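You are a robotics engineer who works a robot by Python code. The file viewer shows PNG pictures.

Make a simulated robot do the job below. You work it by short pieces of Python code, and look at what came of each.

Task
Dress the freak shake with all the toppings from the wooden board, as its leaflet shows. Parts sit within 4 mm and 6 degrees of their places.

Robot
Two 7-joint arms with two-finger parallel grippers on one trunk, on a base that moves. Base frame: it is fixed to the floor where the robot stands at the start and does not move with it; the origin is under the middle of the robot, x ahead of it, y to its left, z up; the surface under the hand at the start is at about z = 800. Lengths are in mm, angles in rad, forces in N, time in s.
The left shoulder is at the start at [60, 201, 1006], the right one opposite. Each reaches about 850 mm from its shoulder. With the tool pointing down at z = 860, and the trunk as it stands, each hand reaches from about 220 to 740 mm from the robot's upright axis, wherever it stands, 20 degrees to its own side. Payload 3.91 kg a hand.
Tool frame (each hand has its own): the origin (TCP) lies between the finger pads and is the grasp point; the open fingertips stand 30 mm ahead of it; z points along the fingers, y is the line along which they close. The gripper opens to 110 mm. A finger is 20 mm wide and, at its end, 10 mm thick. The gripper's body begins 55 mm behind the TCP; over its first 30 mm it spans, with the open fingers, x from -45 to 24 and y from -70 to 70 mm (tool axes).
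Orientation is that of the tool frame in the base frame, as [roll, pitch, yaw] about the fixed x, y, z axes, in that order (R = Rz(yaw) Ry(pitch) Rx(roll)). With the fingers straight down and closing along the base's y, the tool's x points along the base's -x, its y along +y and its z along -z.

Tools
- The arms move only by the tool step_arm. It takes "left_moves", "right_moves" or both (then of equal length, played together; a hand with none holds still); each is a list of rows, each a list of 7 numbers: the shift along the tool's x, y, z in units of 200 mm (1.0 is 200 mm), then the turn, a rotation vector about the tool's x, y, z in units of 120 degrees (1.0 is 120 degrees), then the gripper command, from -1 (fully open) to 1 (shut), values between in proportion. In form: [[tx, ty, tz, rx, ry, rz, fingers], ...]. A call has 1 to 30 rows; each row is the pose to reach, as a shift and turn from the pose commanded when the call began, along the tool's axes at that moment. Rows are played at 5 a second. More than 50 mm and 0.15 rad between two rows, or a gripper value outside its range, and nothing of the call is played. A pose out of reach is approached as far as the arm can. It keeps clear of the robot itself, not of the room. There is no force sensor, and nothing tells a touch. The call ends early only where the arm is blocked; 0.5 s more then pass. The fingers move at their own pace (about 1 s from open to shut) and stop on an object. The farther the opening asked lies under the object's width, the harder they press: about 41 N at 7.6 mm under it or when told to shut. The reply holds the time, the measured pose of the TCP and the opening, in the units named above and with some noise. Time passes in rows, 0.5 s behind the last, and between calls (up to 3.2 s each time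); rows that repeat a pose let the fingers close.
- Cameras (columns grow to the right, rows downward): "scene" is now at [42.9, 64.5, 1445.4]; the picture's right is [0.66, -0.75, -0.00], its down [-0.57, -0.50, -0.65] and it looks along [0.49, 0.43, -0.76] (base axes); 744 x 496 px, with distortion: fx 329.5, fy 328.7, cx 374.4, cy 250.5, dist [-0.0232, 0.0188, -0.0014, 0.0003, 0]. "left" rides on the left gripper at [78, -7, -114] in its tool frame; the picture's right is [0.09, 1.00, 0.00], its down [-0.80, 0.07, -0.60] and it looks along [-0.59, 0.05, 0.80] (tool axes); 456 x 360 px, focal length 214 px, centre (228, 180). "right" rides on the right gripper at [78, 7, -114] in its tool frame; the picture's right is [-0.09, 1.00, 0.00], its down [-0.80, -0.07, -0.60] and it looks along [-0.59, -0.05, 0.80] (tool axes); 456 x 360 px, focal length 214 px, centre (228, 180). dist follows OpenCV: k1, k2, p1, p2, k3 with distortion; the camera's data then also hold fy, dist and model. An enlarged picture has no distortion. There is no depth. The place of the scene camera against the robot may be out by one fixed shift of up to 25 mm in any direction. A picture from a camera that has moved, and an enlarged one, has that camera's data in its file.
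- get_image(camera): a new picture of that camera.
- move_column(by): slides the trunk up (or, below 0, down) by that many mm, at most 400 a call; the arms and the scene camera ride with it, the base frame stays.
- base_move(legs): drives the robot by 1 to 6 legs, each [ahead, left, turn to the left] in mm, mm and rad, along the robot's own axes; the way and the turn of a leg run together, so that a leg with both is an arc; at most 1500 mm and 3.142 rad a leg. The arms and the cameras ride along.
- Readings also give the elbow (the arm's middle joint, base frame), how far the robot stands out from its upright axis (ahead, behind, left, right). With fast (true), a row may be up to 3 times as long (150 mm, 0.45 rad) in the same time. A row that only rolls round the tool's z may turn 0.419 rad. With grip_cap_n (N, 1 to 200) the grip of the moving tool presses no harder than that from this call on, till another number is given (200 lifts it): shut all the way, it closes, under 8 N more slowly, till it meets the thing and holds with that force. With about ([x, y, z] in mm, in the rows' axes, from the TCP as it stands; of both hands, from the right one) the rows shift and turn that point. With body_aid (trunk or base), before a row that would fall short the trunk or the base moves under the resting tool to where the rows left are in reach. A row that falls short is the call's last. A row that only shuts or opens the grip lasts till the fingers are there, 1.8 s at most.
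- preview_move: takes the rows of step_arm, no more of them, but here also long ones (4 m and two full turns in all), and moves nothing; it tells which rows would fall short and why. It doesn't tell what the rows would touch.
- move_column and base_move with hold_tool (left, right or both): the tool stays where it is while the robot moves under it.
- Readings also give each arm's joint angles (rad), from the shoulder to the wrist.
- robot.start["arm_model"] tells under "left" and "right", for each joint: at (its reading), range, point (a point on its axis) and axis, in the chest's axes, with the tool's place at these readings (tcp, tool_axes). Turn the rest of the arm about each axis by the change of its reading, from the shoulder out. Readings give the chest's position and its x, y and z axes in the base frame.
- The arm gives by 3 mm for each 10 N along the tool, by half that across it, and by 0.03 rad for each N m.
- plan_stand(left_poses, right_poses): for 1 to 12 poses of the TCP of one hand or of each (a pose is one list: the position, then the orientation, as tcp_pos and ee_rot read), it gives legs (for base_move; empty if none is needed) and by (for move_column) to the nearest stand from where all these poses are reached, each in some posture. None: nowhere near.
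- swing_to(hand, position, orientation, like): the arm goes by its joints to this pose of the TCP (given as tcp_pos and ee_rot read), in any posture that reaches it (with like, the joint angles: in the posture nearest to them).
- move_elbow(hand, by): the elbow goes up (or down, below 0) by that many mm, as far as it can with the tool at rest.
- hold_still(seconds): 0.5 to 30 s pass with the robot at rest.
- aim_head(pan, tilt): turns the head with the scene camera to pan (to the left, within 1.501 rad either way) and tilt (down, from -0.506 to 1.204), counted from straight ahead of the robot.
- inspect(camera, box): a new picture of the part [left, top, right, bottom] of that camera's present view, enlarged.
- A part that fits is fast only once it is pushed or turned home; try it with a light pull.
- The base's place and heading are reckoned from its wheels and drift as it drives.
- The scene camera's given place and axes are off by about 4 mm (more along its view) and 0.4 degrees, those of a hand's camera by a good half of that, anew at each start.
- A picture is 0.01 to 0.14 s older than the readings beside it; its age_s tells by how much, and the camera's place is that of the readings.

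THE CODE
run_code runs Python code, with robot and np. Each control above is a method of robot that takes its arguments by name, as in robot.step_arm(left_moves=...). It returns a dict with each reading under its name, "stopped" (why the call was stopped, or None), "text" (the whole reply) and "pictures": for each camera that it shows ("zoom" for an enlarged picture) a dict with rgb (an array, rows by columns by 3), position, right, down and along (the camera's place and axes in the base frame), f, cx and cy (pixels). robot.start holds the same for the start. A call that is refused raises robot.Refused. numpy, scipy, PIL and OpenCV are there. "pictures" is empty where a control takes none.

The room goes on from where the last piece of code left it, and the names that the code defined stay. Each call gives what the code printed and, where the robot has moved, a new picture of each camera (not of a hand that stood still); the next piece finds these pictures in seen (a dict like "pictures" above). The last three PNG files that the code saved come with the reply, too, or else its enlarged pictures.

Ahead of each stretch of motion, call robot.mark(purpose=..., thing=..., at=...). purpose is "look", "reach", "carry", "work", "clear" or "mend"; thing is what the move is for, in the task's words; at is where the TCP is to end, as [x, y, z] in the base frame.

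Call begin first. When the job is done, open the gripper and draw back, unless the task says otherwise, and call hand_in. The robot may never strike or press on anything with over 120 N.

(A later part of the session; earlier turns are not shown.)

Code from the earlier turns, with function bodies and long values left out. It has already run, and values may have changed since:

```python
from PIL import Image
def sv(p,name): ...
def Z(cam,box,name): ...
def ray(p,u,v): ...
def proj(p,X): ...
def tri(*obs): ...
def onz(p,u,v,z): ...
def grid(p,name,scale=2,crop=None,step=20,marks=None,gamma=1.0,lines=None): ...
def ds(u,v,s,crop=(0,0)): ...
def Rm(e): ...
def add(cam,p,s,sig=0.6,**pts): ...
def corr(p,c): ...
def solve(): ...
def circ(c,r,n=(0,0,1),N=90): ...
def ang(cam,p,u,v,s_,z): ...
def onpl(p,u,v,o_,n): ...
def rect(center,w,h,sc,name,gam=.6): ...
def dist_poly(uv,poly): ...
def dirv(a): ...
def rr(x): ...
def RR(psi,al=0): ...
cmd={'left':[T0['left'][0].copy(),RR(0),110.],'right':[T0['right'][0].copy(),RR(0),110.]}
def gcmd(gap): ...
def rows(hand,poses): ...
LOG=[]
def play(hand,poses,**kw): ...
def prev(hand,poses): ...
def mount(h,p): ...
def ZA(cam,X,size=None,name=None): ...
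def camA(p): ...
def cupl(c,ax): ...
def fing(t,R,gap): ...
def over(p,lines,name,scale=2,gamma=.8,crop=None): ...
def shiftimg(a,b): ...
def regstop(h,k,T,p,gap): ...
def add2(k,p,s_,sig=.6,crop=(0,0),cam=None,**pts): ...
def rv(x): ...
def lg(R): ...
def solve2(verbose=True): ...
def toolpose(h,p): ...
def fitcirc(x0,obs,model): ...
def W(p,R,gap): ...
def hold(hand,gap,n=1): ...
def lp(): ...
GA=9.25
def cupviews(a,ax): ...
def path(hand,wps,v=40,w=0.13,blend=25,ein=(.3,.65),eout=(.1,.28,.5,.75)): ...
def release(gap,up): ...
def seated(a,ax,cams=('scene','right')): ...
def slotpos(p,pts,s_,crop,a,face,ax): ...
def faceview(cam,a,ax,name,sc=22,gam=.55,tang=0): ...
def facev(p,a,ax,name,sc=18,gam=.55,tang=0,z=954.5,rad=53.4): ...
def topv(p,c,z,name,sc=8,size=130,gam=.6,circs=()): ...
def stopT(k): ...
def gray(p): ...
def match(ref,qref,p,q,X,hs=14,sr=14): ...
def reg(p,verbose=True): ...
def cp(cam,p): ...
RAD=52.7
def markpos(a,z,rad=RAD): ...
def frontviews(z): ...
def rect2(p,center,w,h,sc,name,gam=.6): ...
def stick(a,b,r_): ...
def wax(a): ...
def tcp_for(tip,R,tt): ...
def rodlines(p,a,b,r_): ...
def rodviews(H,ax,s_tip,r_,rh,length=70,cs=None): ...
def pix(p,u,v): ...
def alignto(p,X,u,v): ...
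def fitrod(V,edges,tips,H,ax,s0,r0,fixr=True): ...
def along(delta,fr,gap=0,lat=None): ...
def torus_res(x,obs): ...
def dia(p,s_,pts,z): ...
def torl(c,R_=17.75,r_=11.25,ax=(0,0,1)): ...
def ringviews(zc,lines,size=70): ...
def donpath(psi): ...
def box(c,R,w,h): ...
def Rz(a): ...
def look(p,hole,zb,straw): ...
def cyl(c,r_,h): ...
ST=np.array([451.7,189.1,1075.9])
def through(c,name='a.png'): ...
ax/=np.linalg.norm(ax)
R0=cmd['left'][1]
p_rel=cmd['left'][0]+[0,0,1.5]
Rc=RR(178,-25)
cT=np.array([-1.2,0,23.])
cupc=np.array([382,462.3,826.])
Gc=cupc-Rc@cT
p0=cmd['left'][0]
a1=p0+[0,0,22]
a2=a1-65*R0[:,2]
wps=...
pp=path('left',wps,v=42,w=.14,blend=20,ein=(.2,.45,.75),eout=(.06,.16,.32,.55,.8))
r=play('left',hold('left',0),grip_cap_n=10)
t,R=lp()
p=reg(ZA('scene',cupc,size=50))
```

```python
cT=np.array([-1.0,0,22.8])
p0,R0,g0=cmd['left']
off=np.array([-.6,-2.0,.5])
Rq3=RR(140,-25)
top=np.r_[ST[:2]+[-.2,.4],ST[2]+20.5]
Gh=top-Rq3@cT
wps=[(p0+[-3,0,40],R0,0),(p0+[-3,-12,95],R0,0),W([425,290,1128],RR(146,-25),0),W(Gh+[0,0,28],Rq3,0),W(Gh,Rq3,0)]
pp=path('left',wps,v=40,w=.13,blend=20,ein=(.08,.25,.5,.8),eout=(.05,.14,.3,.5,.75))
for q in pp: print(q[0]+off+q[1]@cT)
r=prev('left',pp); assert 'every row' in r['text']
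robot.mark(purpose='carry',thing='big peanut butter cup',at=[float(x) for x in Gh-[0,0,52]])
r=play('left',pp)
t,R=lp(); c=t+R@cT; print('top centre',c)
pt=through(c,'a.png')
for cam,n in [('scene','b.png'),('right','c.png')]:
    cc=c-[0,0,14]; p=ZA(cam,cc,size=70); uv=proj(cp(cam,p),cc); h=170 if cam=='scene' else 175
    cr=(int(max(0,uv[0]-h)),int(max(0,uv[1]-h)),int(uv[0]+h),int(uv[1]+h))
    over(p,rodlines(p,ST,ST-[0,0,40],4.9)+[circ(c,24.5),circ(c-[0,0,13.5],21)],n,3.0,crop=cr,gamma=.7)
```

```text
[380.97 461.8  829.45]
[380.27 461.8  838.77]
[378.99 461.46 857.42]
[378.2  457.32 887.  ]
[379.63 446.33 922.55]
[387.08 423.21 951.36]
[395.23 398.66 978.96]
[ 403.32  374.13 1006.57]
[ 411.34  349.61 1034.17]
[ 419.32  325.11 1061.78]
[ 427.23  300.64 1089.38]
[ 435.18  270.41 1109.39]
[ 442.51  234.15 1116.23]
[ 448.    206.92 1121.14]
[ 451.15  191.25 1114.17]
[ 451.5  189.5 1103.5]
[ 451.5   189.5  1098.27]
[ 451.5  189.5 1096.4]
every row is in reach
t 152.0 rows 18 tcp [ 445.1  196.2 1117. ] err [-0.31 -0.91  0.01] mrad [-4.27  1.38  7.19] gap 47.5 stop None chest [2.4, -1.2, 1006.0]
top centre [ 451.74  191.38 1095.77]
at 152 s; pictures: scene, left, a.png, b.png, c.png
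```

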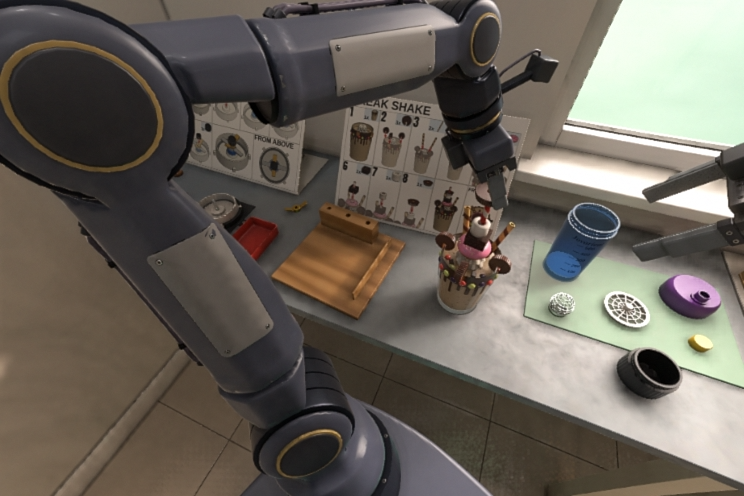

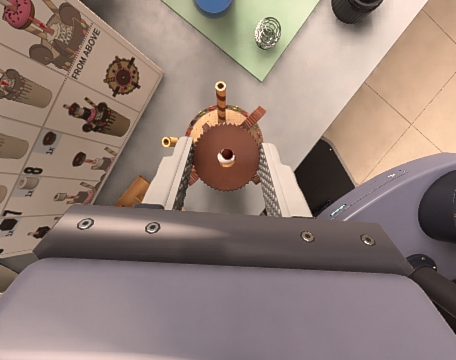

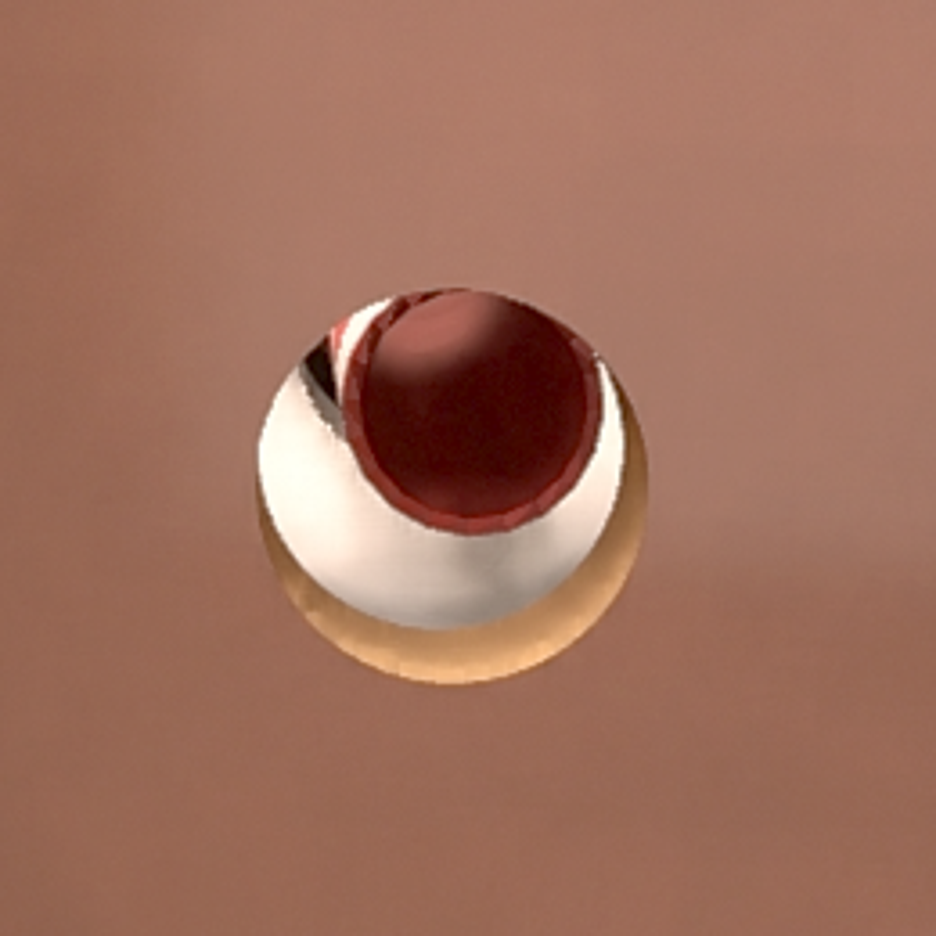

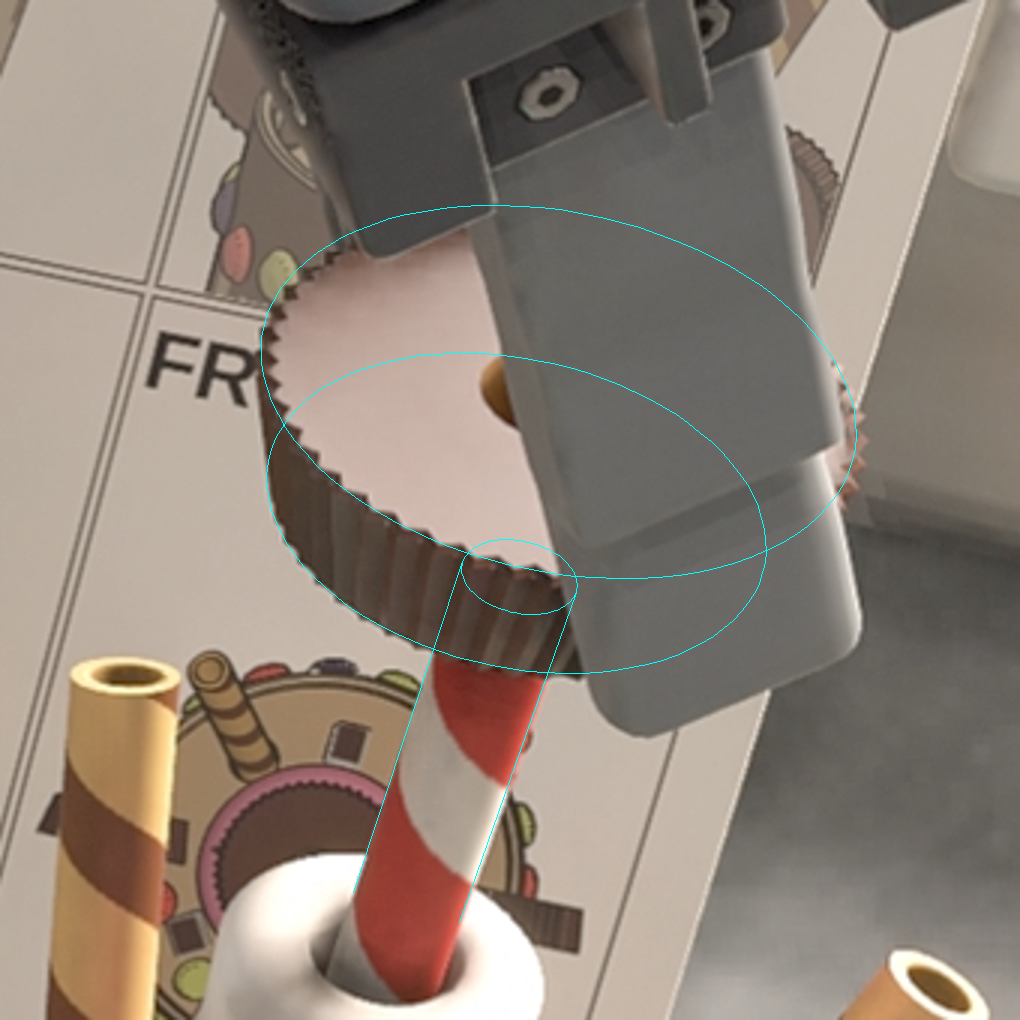

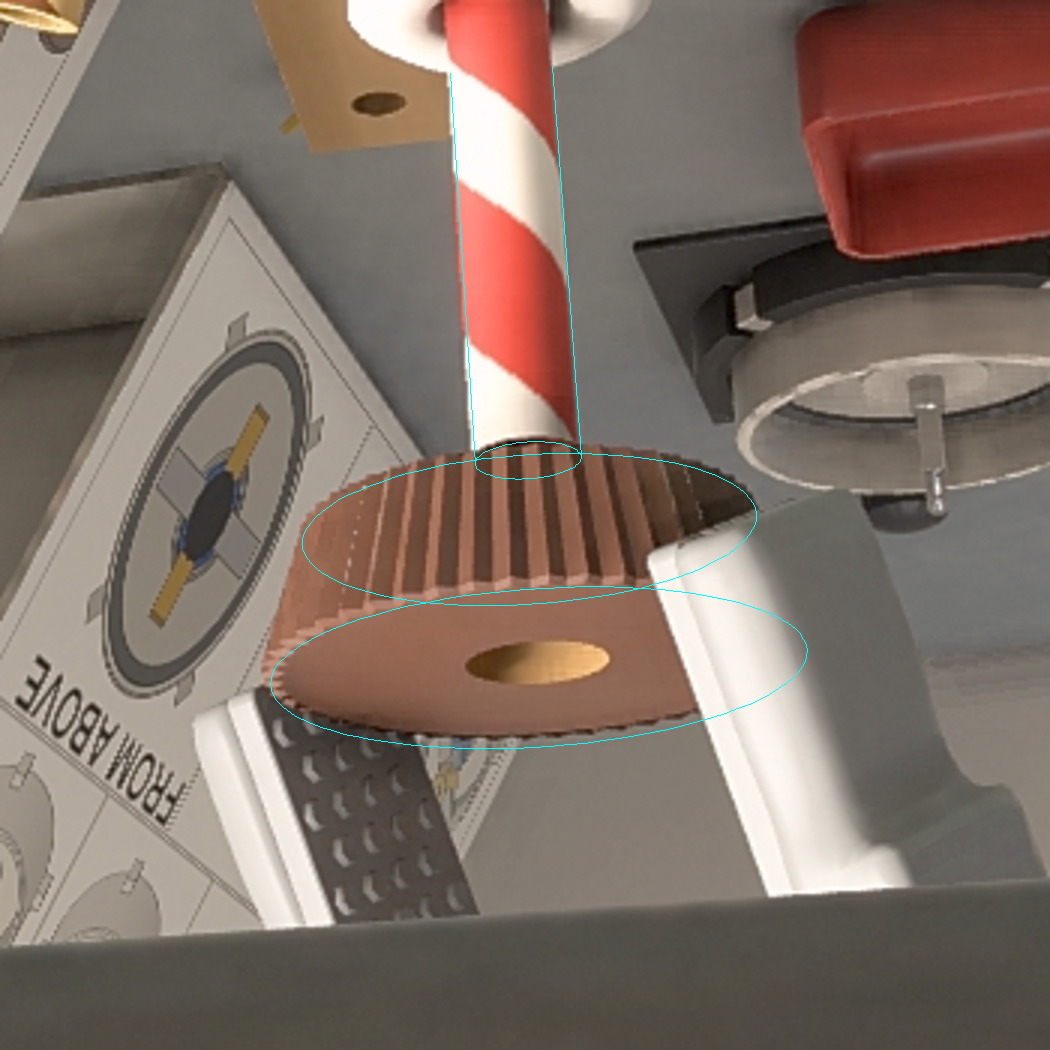

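```python
lat=look(pt,(442,447),1082.2,(473,406))
p0,R0,g0=cmd['left']
pp=[(p0+lat*f-ax*k,R0,g0) for f,k in [(.6,1.),(1,2.4),(1,3.2)]]
r=play('left',pp)
t,R=lp(); c=t+R@cT; print('top centre',c)
pt=through(c,'a.png')
```

```text
hole [ 451.73  192.07 1082.2 ] straw [ 451.71  190.41 1075.9 ] move [-0.02 -1.66]
t 153.1 rows 3 tcp [ 444.2  193.9 1115.1] err [-1.19 -1.52  1.31] mrad [-4.26  1.38  5.19] gap 47.5 stop None chest [2.4, -1.2, 1005.9]
top centre [ 451.23  189.   1093.96]
at 153 s; pictures: scene, a.png
```

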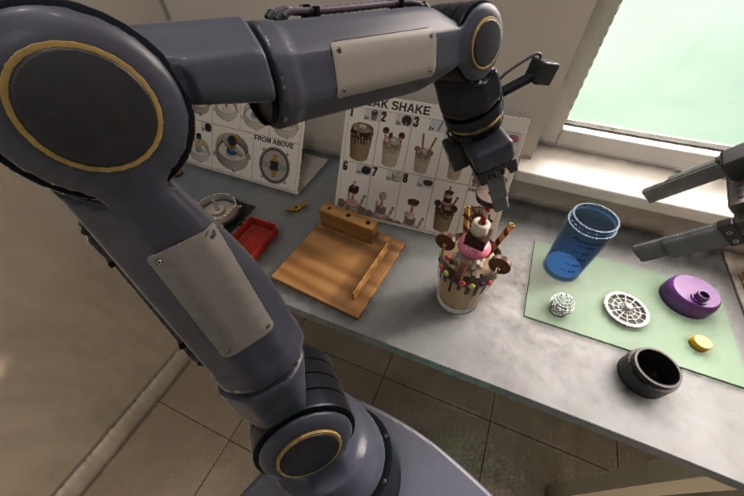

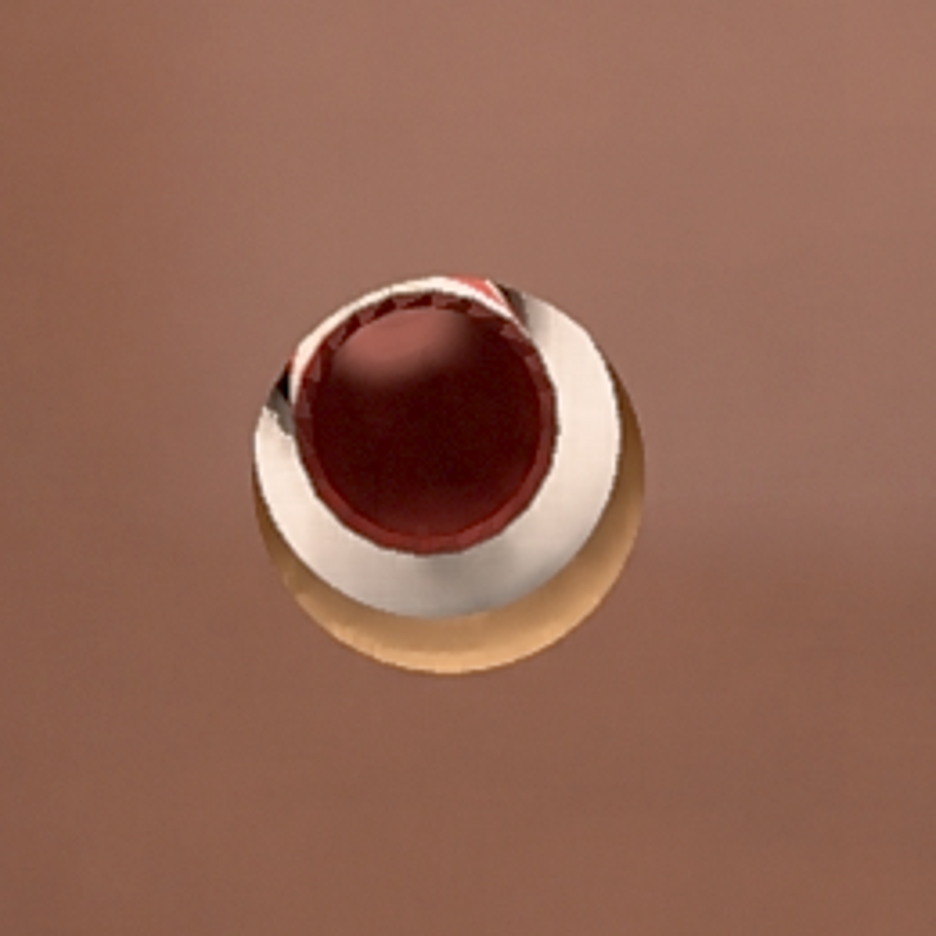

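```python
lat=look(pt,(438,436),1080.4,(426,423))
p0,R0,g0=cmd['left']
ks=[.8,2.6,5.5,10,16,23,30,36,41,44.5,46.5,47.5]
pp=[(p0+lat*min(1,(i+1)/2)-ax*k,R0,g0) for i,k in enumerate(ks)]
r=play('left',pp)
t,R=lp(); c=t+R@cT; print('top centre',c)
pt=through(c,'a.png')
for cam,n in [('scene','b.png'),('right','c.png')]:
    cc=c-[0,0,14]; p=ZA(cam,cc,size=70); uv=proj(cp(cam,p),cc); h=170 if cam=='scene' else 175
    cr=(int(max(0,uv[0]-h)),int(max(0,uv[1]-h)),int(uv[0]+h),int(uv[1]+h))
    over(p,rodlines(p,ST,ST-[0,0,20],4.9)+[circ(c,24.5),circ(np.r_[c[:2],1007],14.5)],n,3.0,crop=cr,gamma=.7)
```

```text
hole [ 451.59  189.6  1080.4 ] straw [ 451.82  189.81 1075.9 ] move [0.23 0.21]
t 155.6 rows 12 tcp [ 445.4  193.1 1067.1] err [-0.19 -2.15  0.81] mrad [ 0.63 -0.09 -0.62] gap 47.5 stop None chest [2.5, -1.2, 1005.9]
top centre [ 451.67  188.68 1046.34]
at 156 s; pictures: scene, left, a.png, b.png, c.png
```

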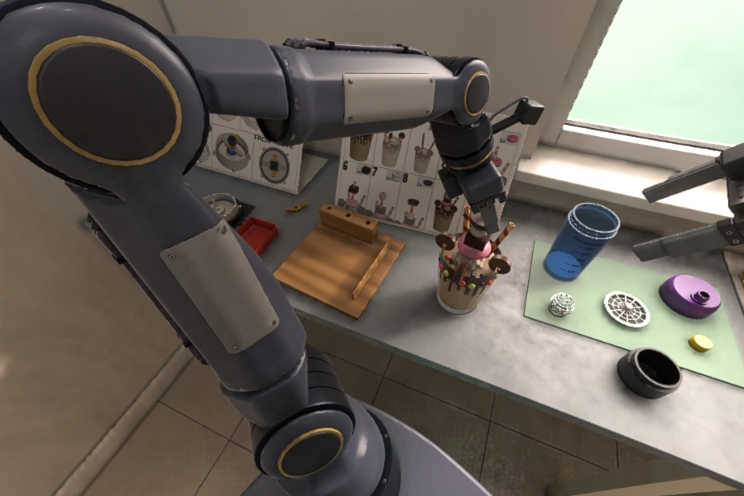

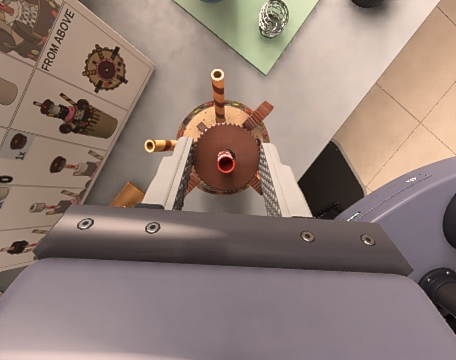

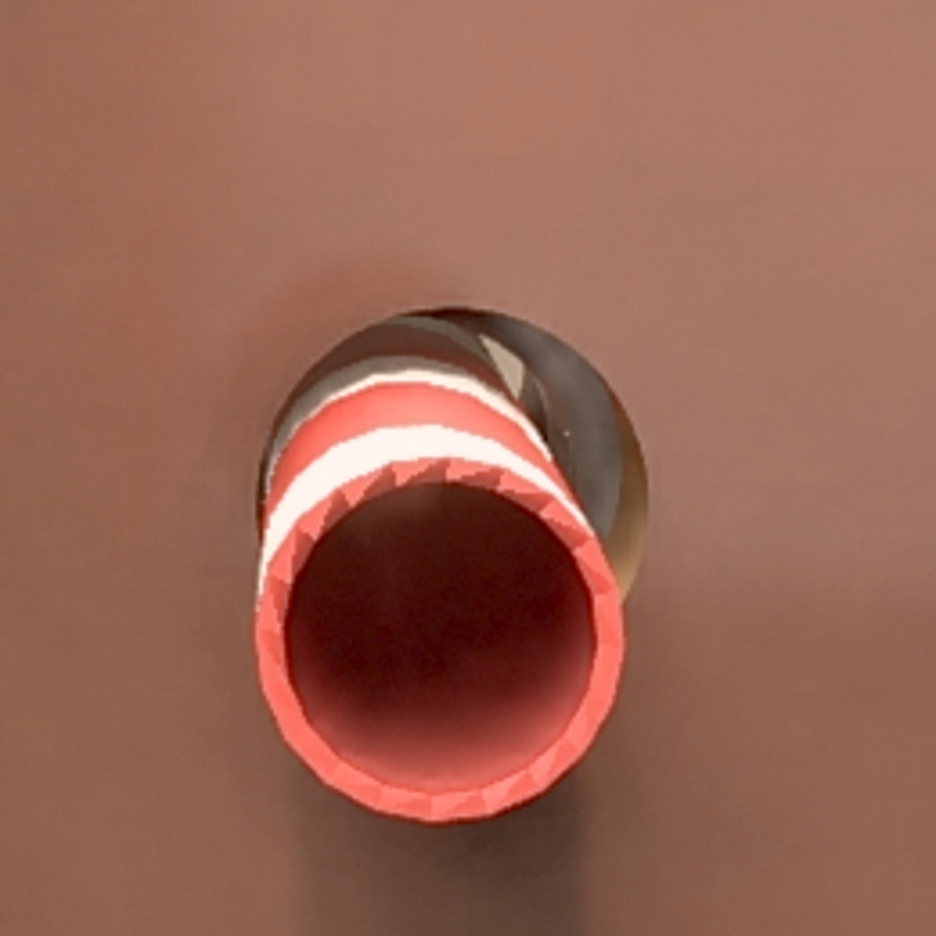

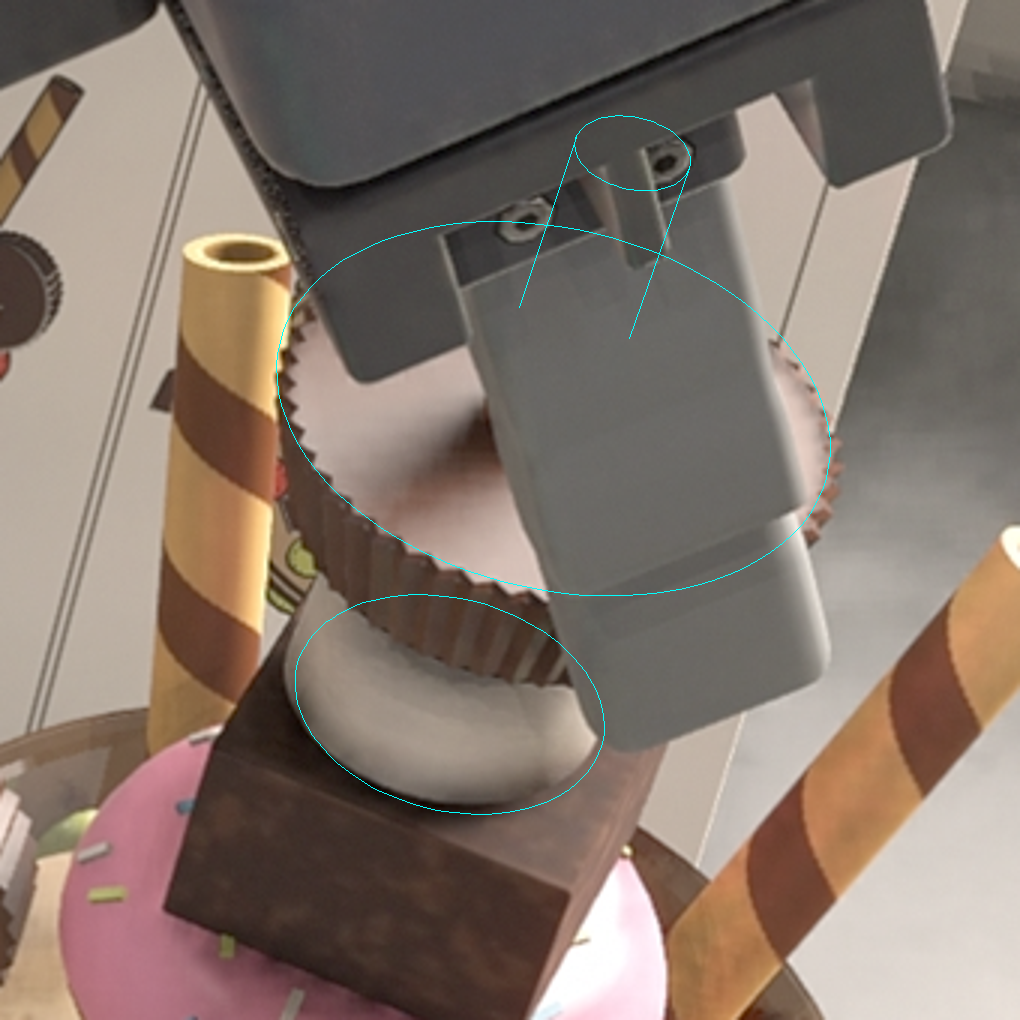

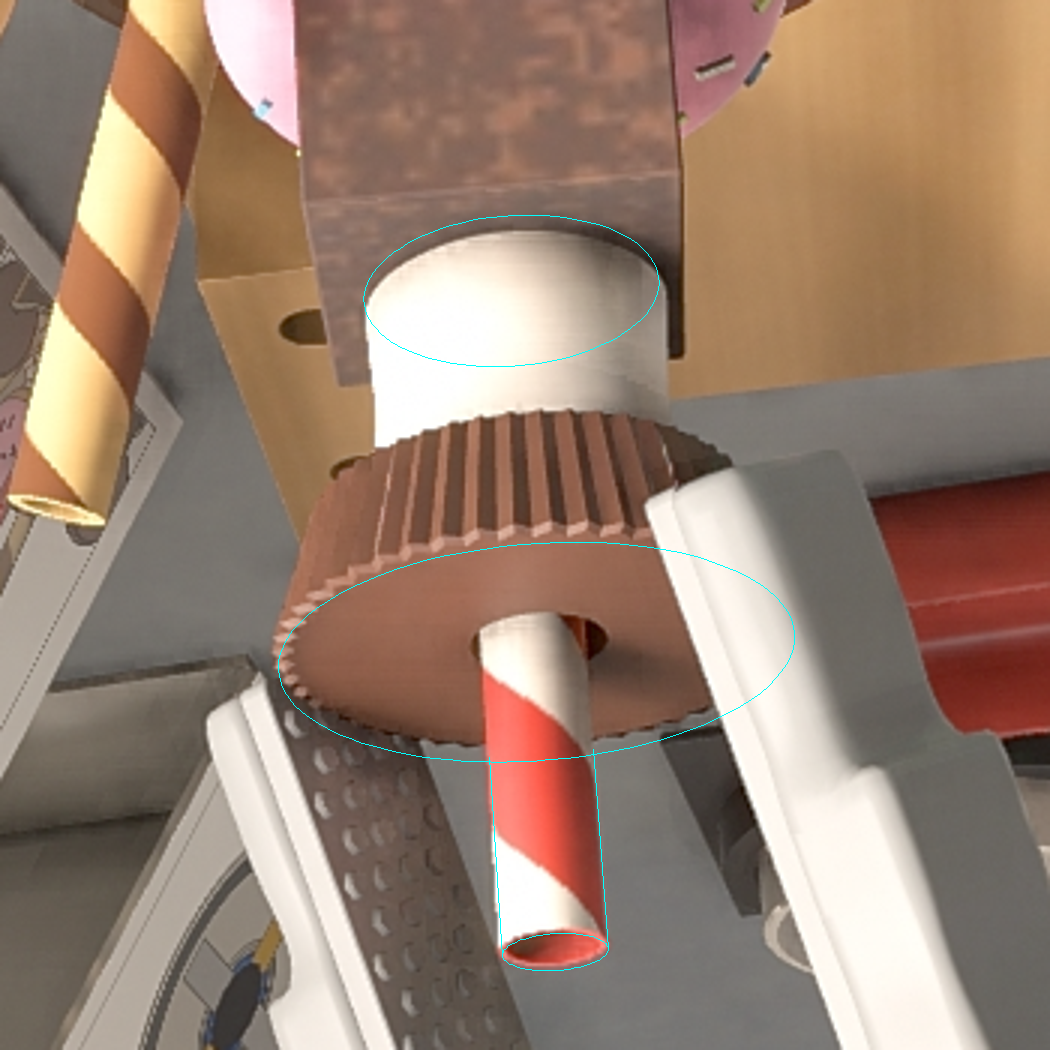

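```python
p0,R0,g0=cmd['left']
lat=-R0[:,1]*0.5
pp=[(p0+lat*f-ax*k,R0,g0) for f,k in [(.5,1.2),(1,2.2)]]
r=play('left',pp)
t,R=lp(); c=t+R@cT; print('top centre',c)
# clearance of the retreat
a1=cmd['left'][0]+[0,0,24]; a2=a1-70*R0[:,2]; a3=np.array([372,290,1150.])
print(a1,a2)
for cam,n in [('right','c.png')]:
    cc=c-[0,0,14]; p=ZA(cam,cc,size=70); uv=proj(cp(cam,p),cc); h=175
    cr=(int(max(0,uv[0]-h)),int(max(0,uv[1]-h)),int(uv[0]+h),int(uv[1]+h))
    over(p,rodlines(p,ST,ST-[0,0,20],4.9)+[circ(c,24.5),circ(np.r_[c[:2],1007],14.5)],n,3.0,crop=cr,gamma=.7)
```

```text
t 156.1 rows 2 tcp [ 444.9  194.  1066. ] err [-1.01 -1.62  1.91] mrad [-1.48 -0.93 -0.12] gap 47.5 stop None chest [2.2, -1.3, 1006.0]
top centre [ 451.64  188.49 1045.1 ]
[ 445.91  195.62 1088.09] [ 423.25  214.64 1151.53]
at 156 s; pictures: scene, c.png
```

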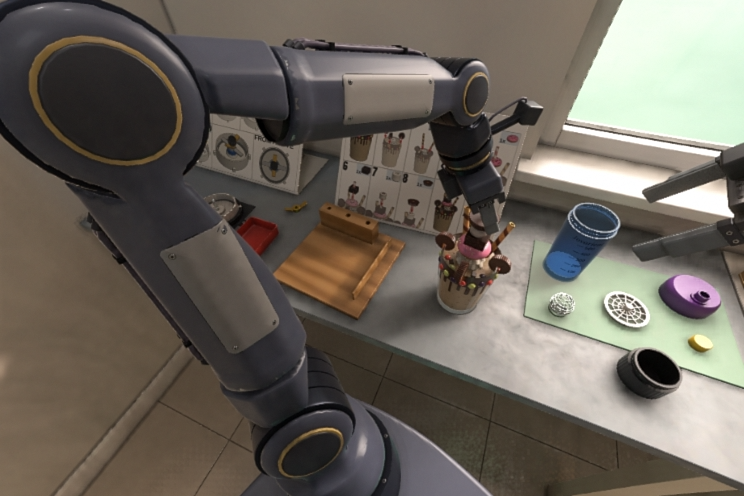

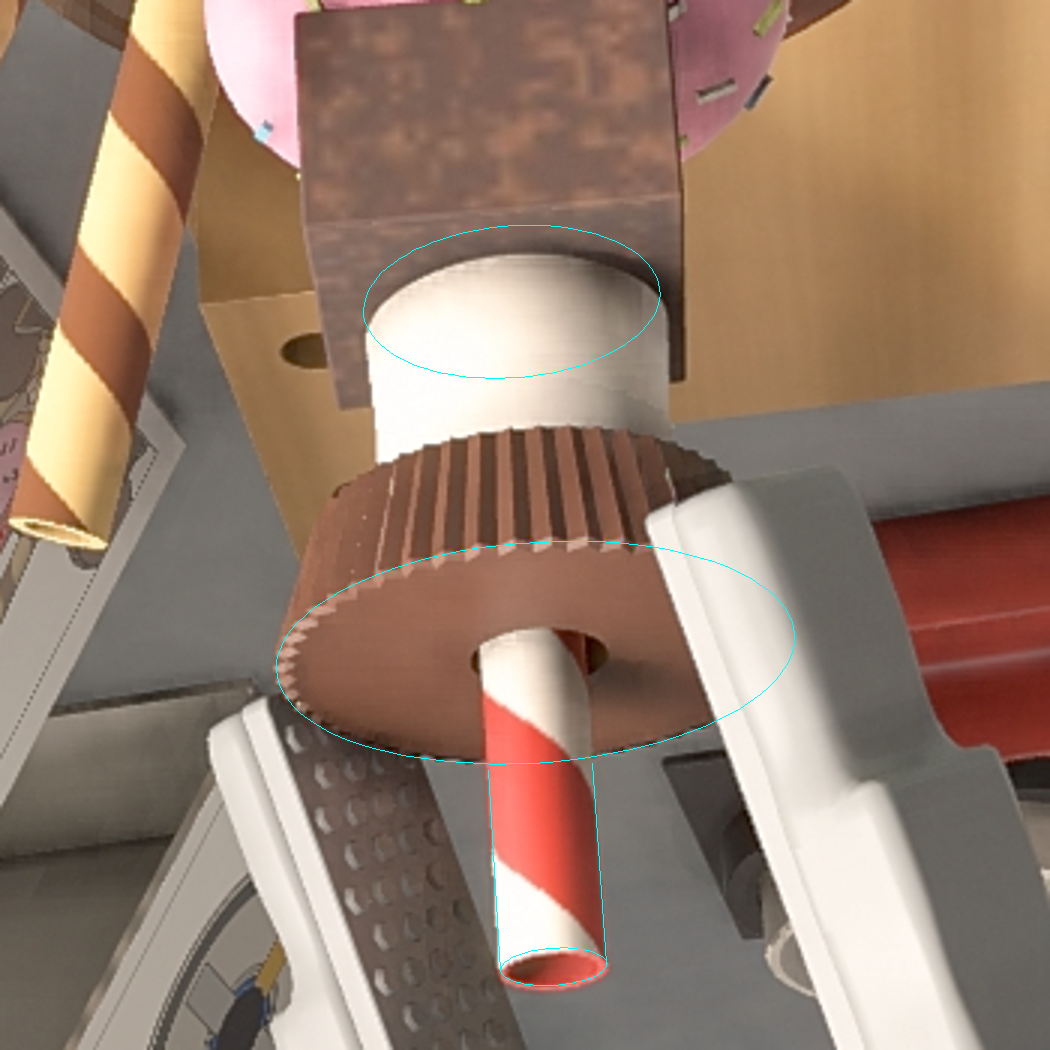

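```python
R0=cmd['left'][1]
a3=np.array([375,300,1140.])
robot.mark(purpose='clear',thing='big peanut butter cup',at=[float(x) for x in a3])
r=play('left',hold('left',68))
a1=cmd['left'][0]+[0,0,24]; a2=a1-55*R0[:,2]
pp=path('left',[(a1,R0,68),(a2,R0,80),(a3,R0,110)],v=40,w=.14,blend=18,ein=(.2,.45,.75),eout=(.15,.4,.7))
for q in pp: print(q[0],round(q[2],1))
r=prev('left',pp); assert 'every row' in r['text']
assert 66<LOG[-1][2]['left_finger_gap']
r=play('left',pp)
p=reg(ZA('scene',np.r_[ST[:2],1000],size=150)); over(p,[],'a.png',1.6,gamma=.8)
p=ZA('right',np.r_[ST[:2],1000],size=190); over(p,[],'b.png',2.2,gamma=.8)
p=ZA('left',np.r_[ST[:2],1000],size=190); over(p,[],'c.png',2.2,gamma=.8)
```

```text
t 157.1 rows 1 tcp [ 444.7  194.3 1065. ] err [-1.21 -1.32  0.91] mrad [-1.59  1.76  0.04] gap 67.6 stop None chest [2.4, -1.2, 1005.9]
[ 445.91  195.62 1071.77] 68.0
[ 444.21  197.04 1088.86] 69.1
[ 436.09  203.86 1115.59] 74.6
[ 419.13  225.67 1138.28] 85.1
[ 399.52  258.7  1139.05] 96.1
[ 385.79  281.83 1139.58] 103.9
[ 377.94  295.04 1139.89] 108.3
[ 375.  300. 1140.] 110.0
every row is in reach
t 159.0 rows 8 tcp [ 375.9  298.7 1141. ] err [ 0.9 -1.3  1. ] mrad [-1.64  3.11  1.62] gap 108.5 stop None chest [2.1, -1.0, 1005.8]
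scene reg [-0.06 -0.8 ] 3 [0.08 0.09]
at 159 s; pictures: scene, left, a.png, b.png, c.png
```

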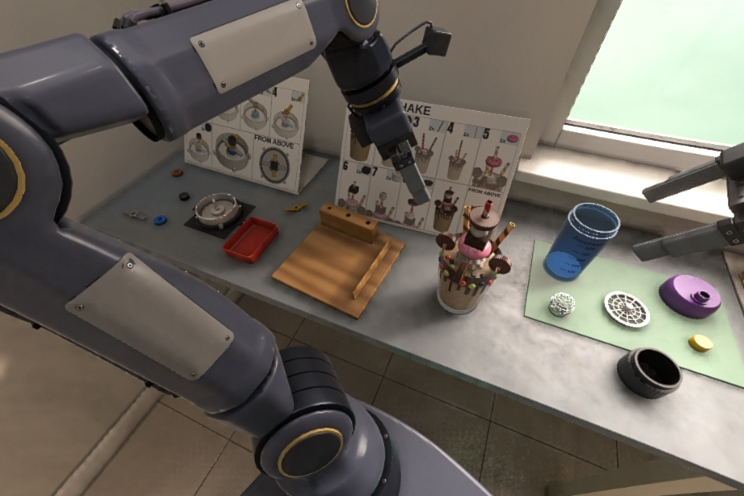

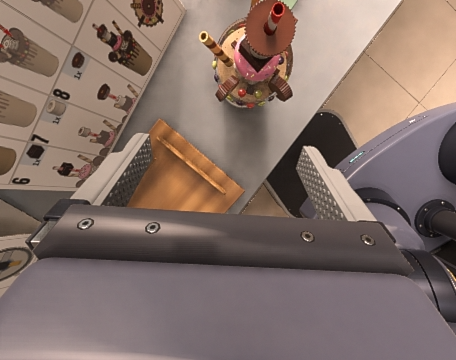

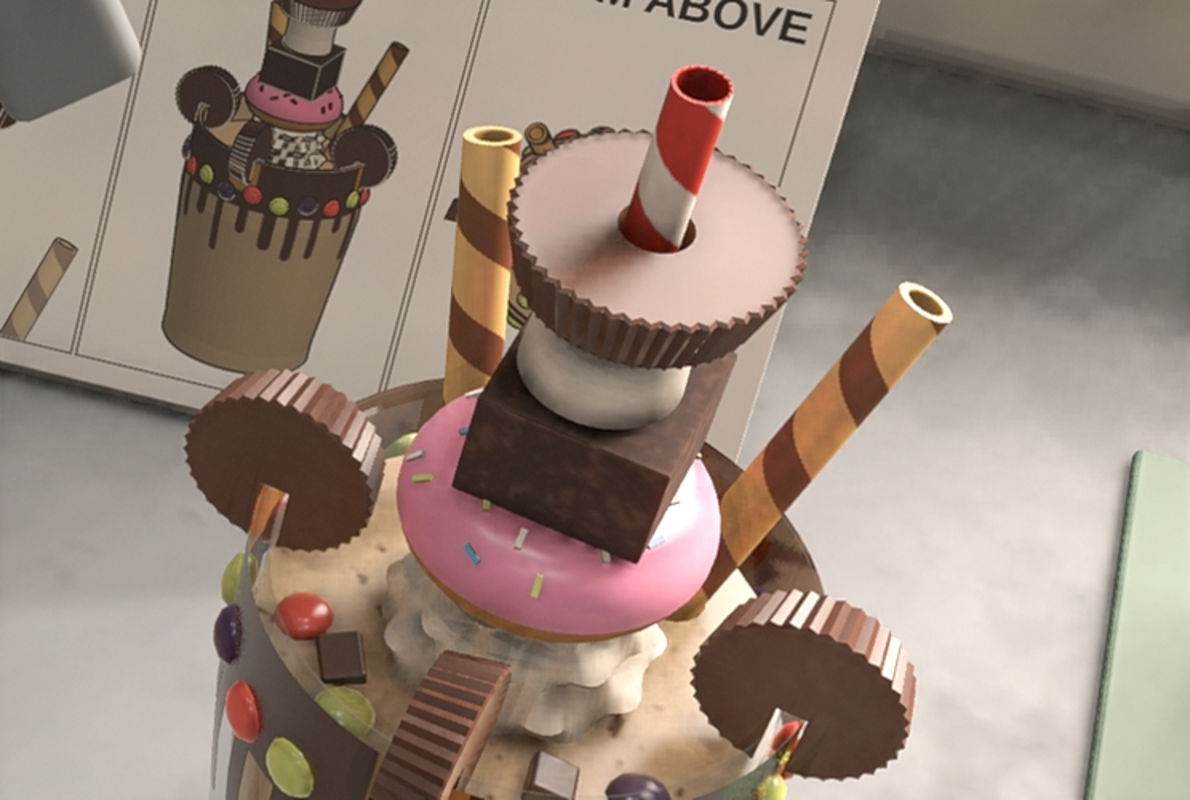

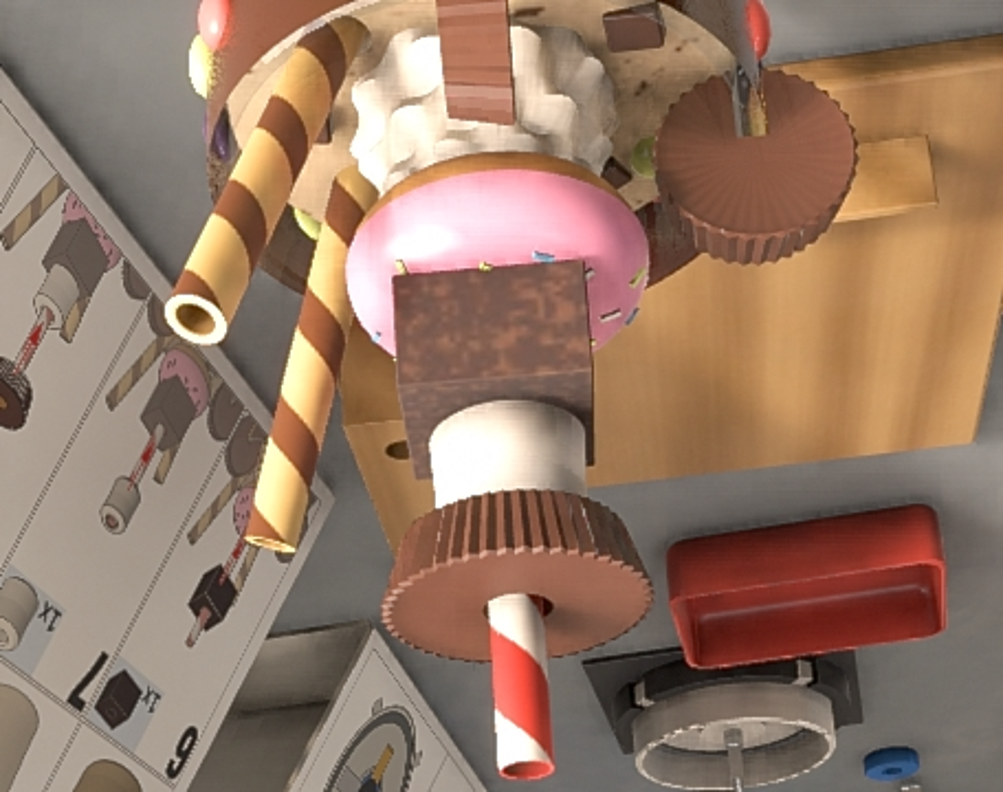

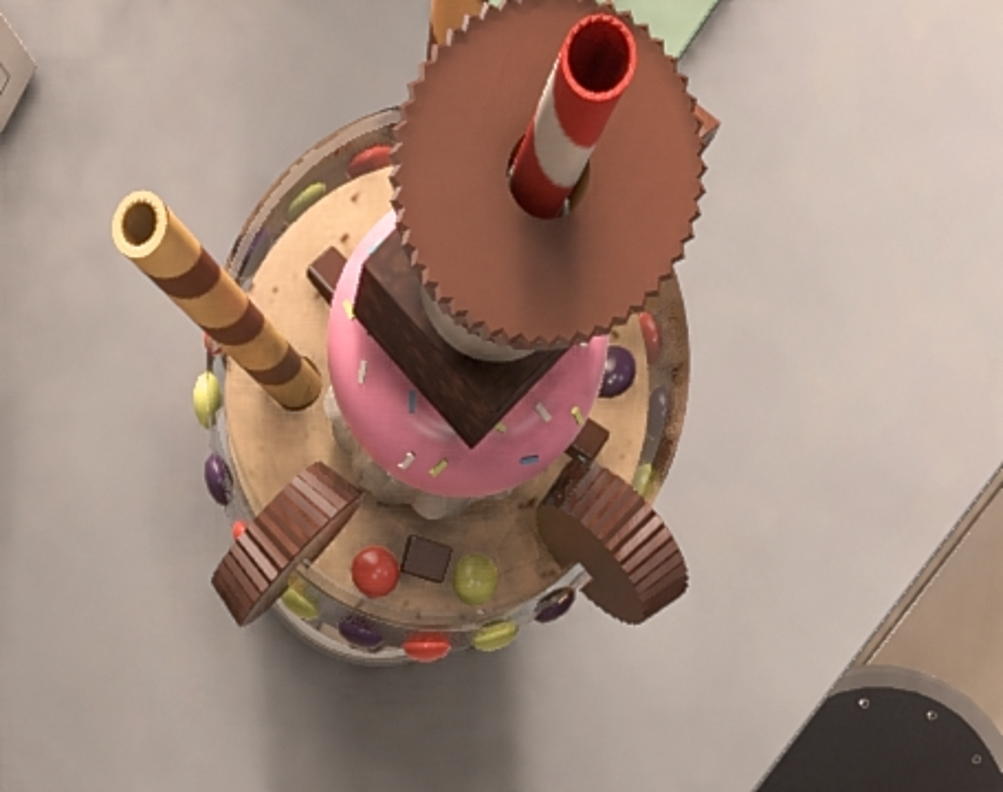

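```python
for a,n in [(GA+90,'a.png'),(GA+270,'b.png')]:
    facev(reg(ZA('scene',markpos(a,954))),a,dirv(GA),n,rad=RAD,z=954.3)
a=GA+180
facev(ZA('right',markpos(a,954)),a,dirv(GA+90),'c.png',rad=RAD,z=954.3)
```

```text
scene reg [-0.   -0.13] 3 [0.02 0.15]
scene reg [ 0.1  -0.09] 4 [0.35 0.12]
at 159 s; pictures: a.png, b.png, c.png
```

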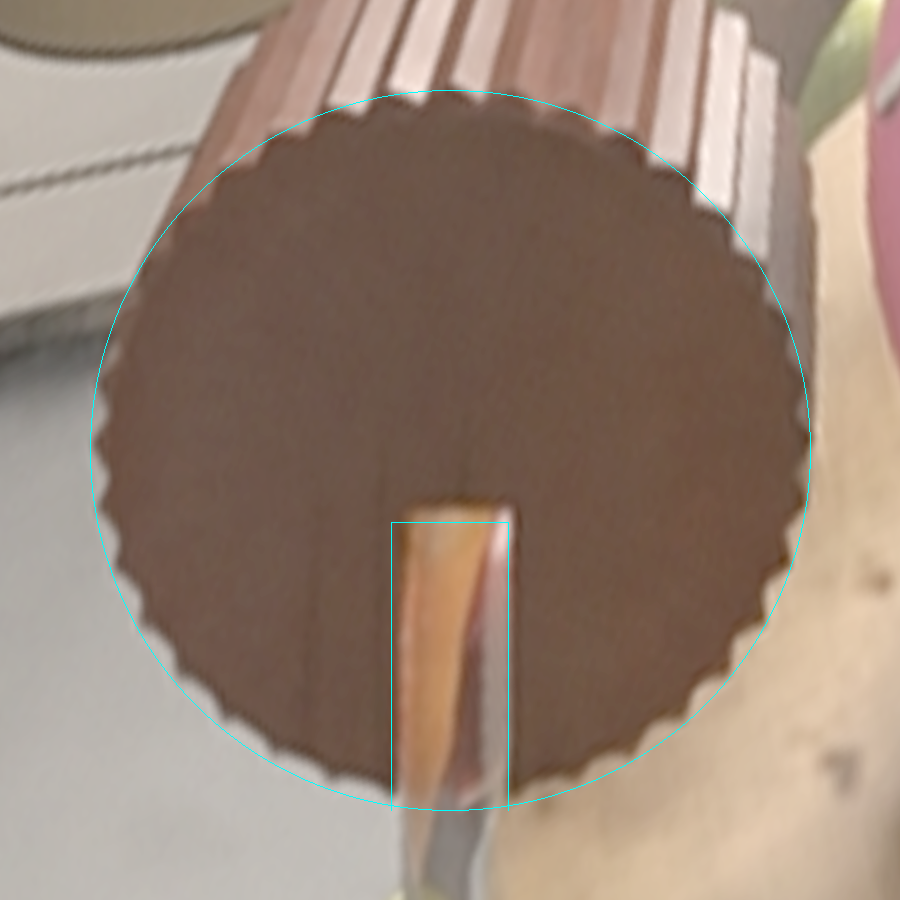

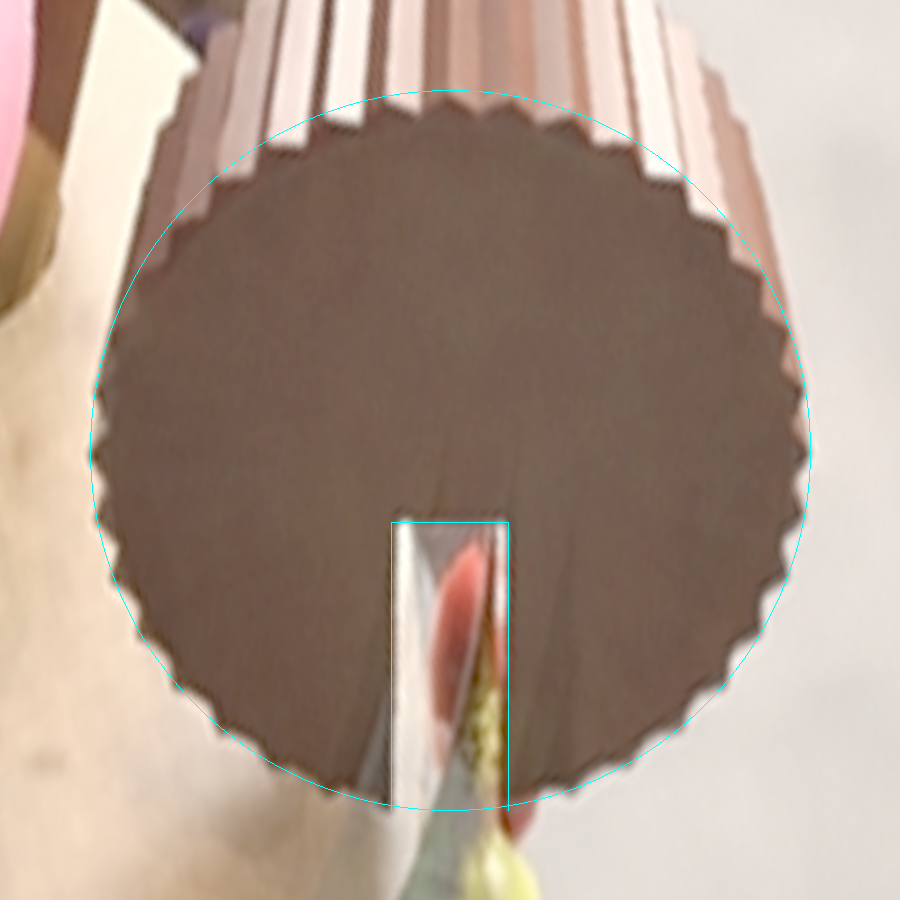

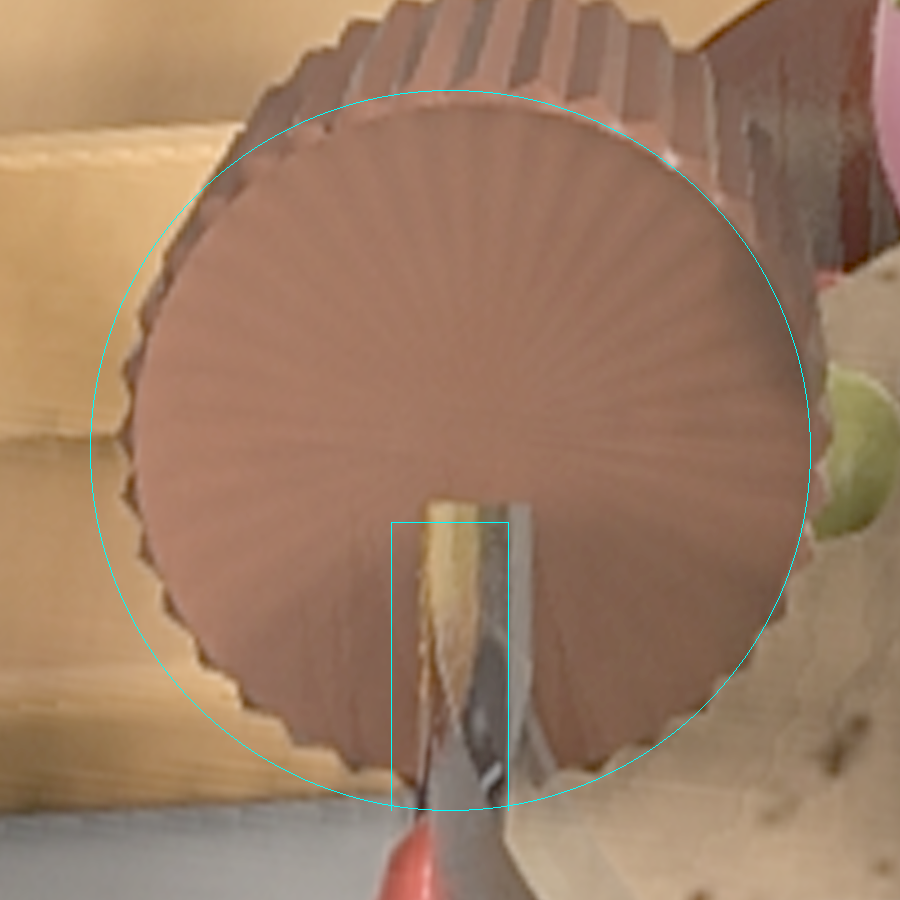

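```python
s0=robot.start['pictures']['scene']; s1=robot.get_image(camera='scene')['pictures']['scene']
A=np.vstack([np.asarray(s0['rgb']),np.asarray(s1['rgb'])]).astype('uint8')
Image.fromarray(A).resize((int(A.shape[1]*1.4),int(A.shape[0]*1.4)),Image.LANCZOS).save('a.png')
z=robot.inspect(camera='scene',box=[335,150,535,260])['pictures']['zoom']; Image.fromarray(np.asarray(z['rgb']).astype('uint8')).resize((int(z['rgb'].shape[1]*1.7),int(z['rgb'].shape[0]*1.7)),Image.LANCZOS).save('b.png')
print(s0['position'],s0['along'],s1['position'],s1['along'])
```

```text
[  42.9   64.5 1445.4] [ 0.49  0.43 -0.76] [  42.8   63.8 1445.5] [ 0.49  0.43 -0.76]
at 159 s; pictures: a.png, b.png
```

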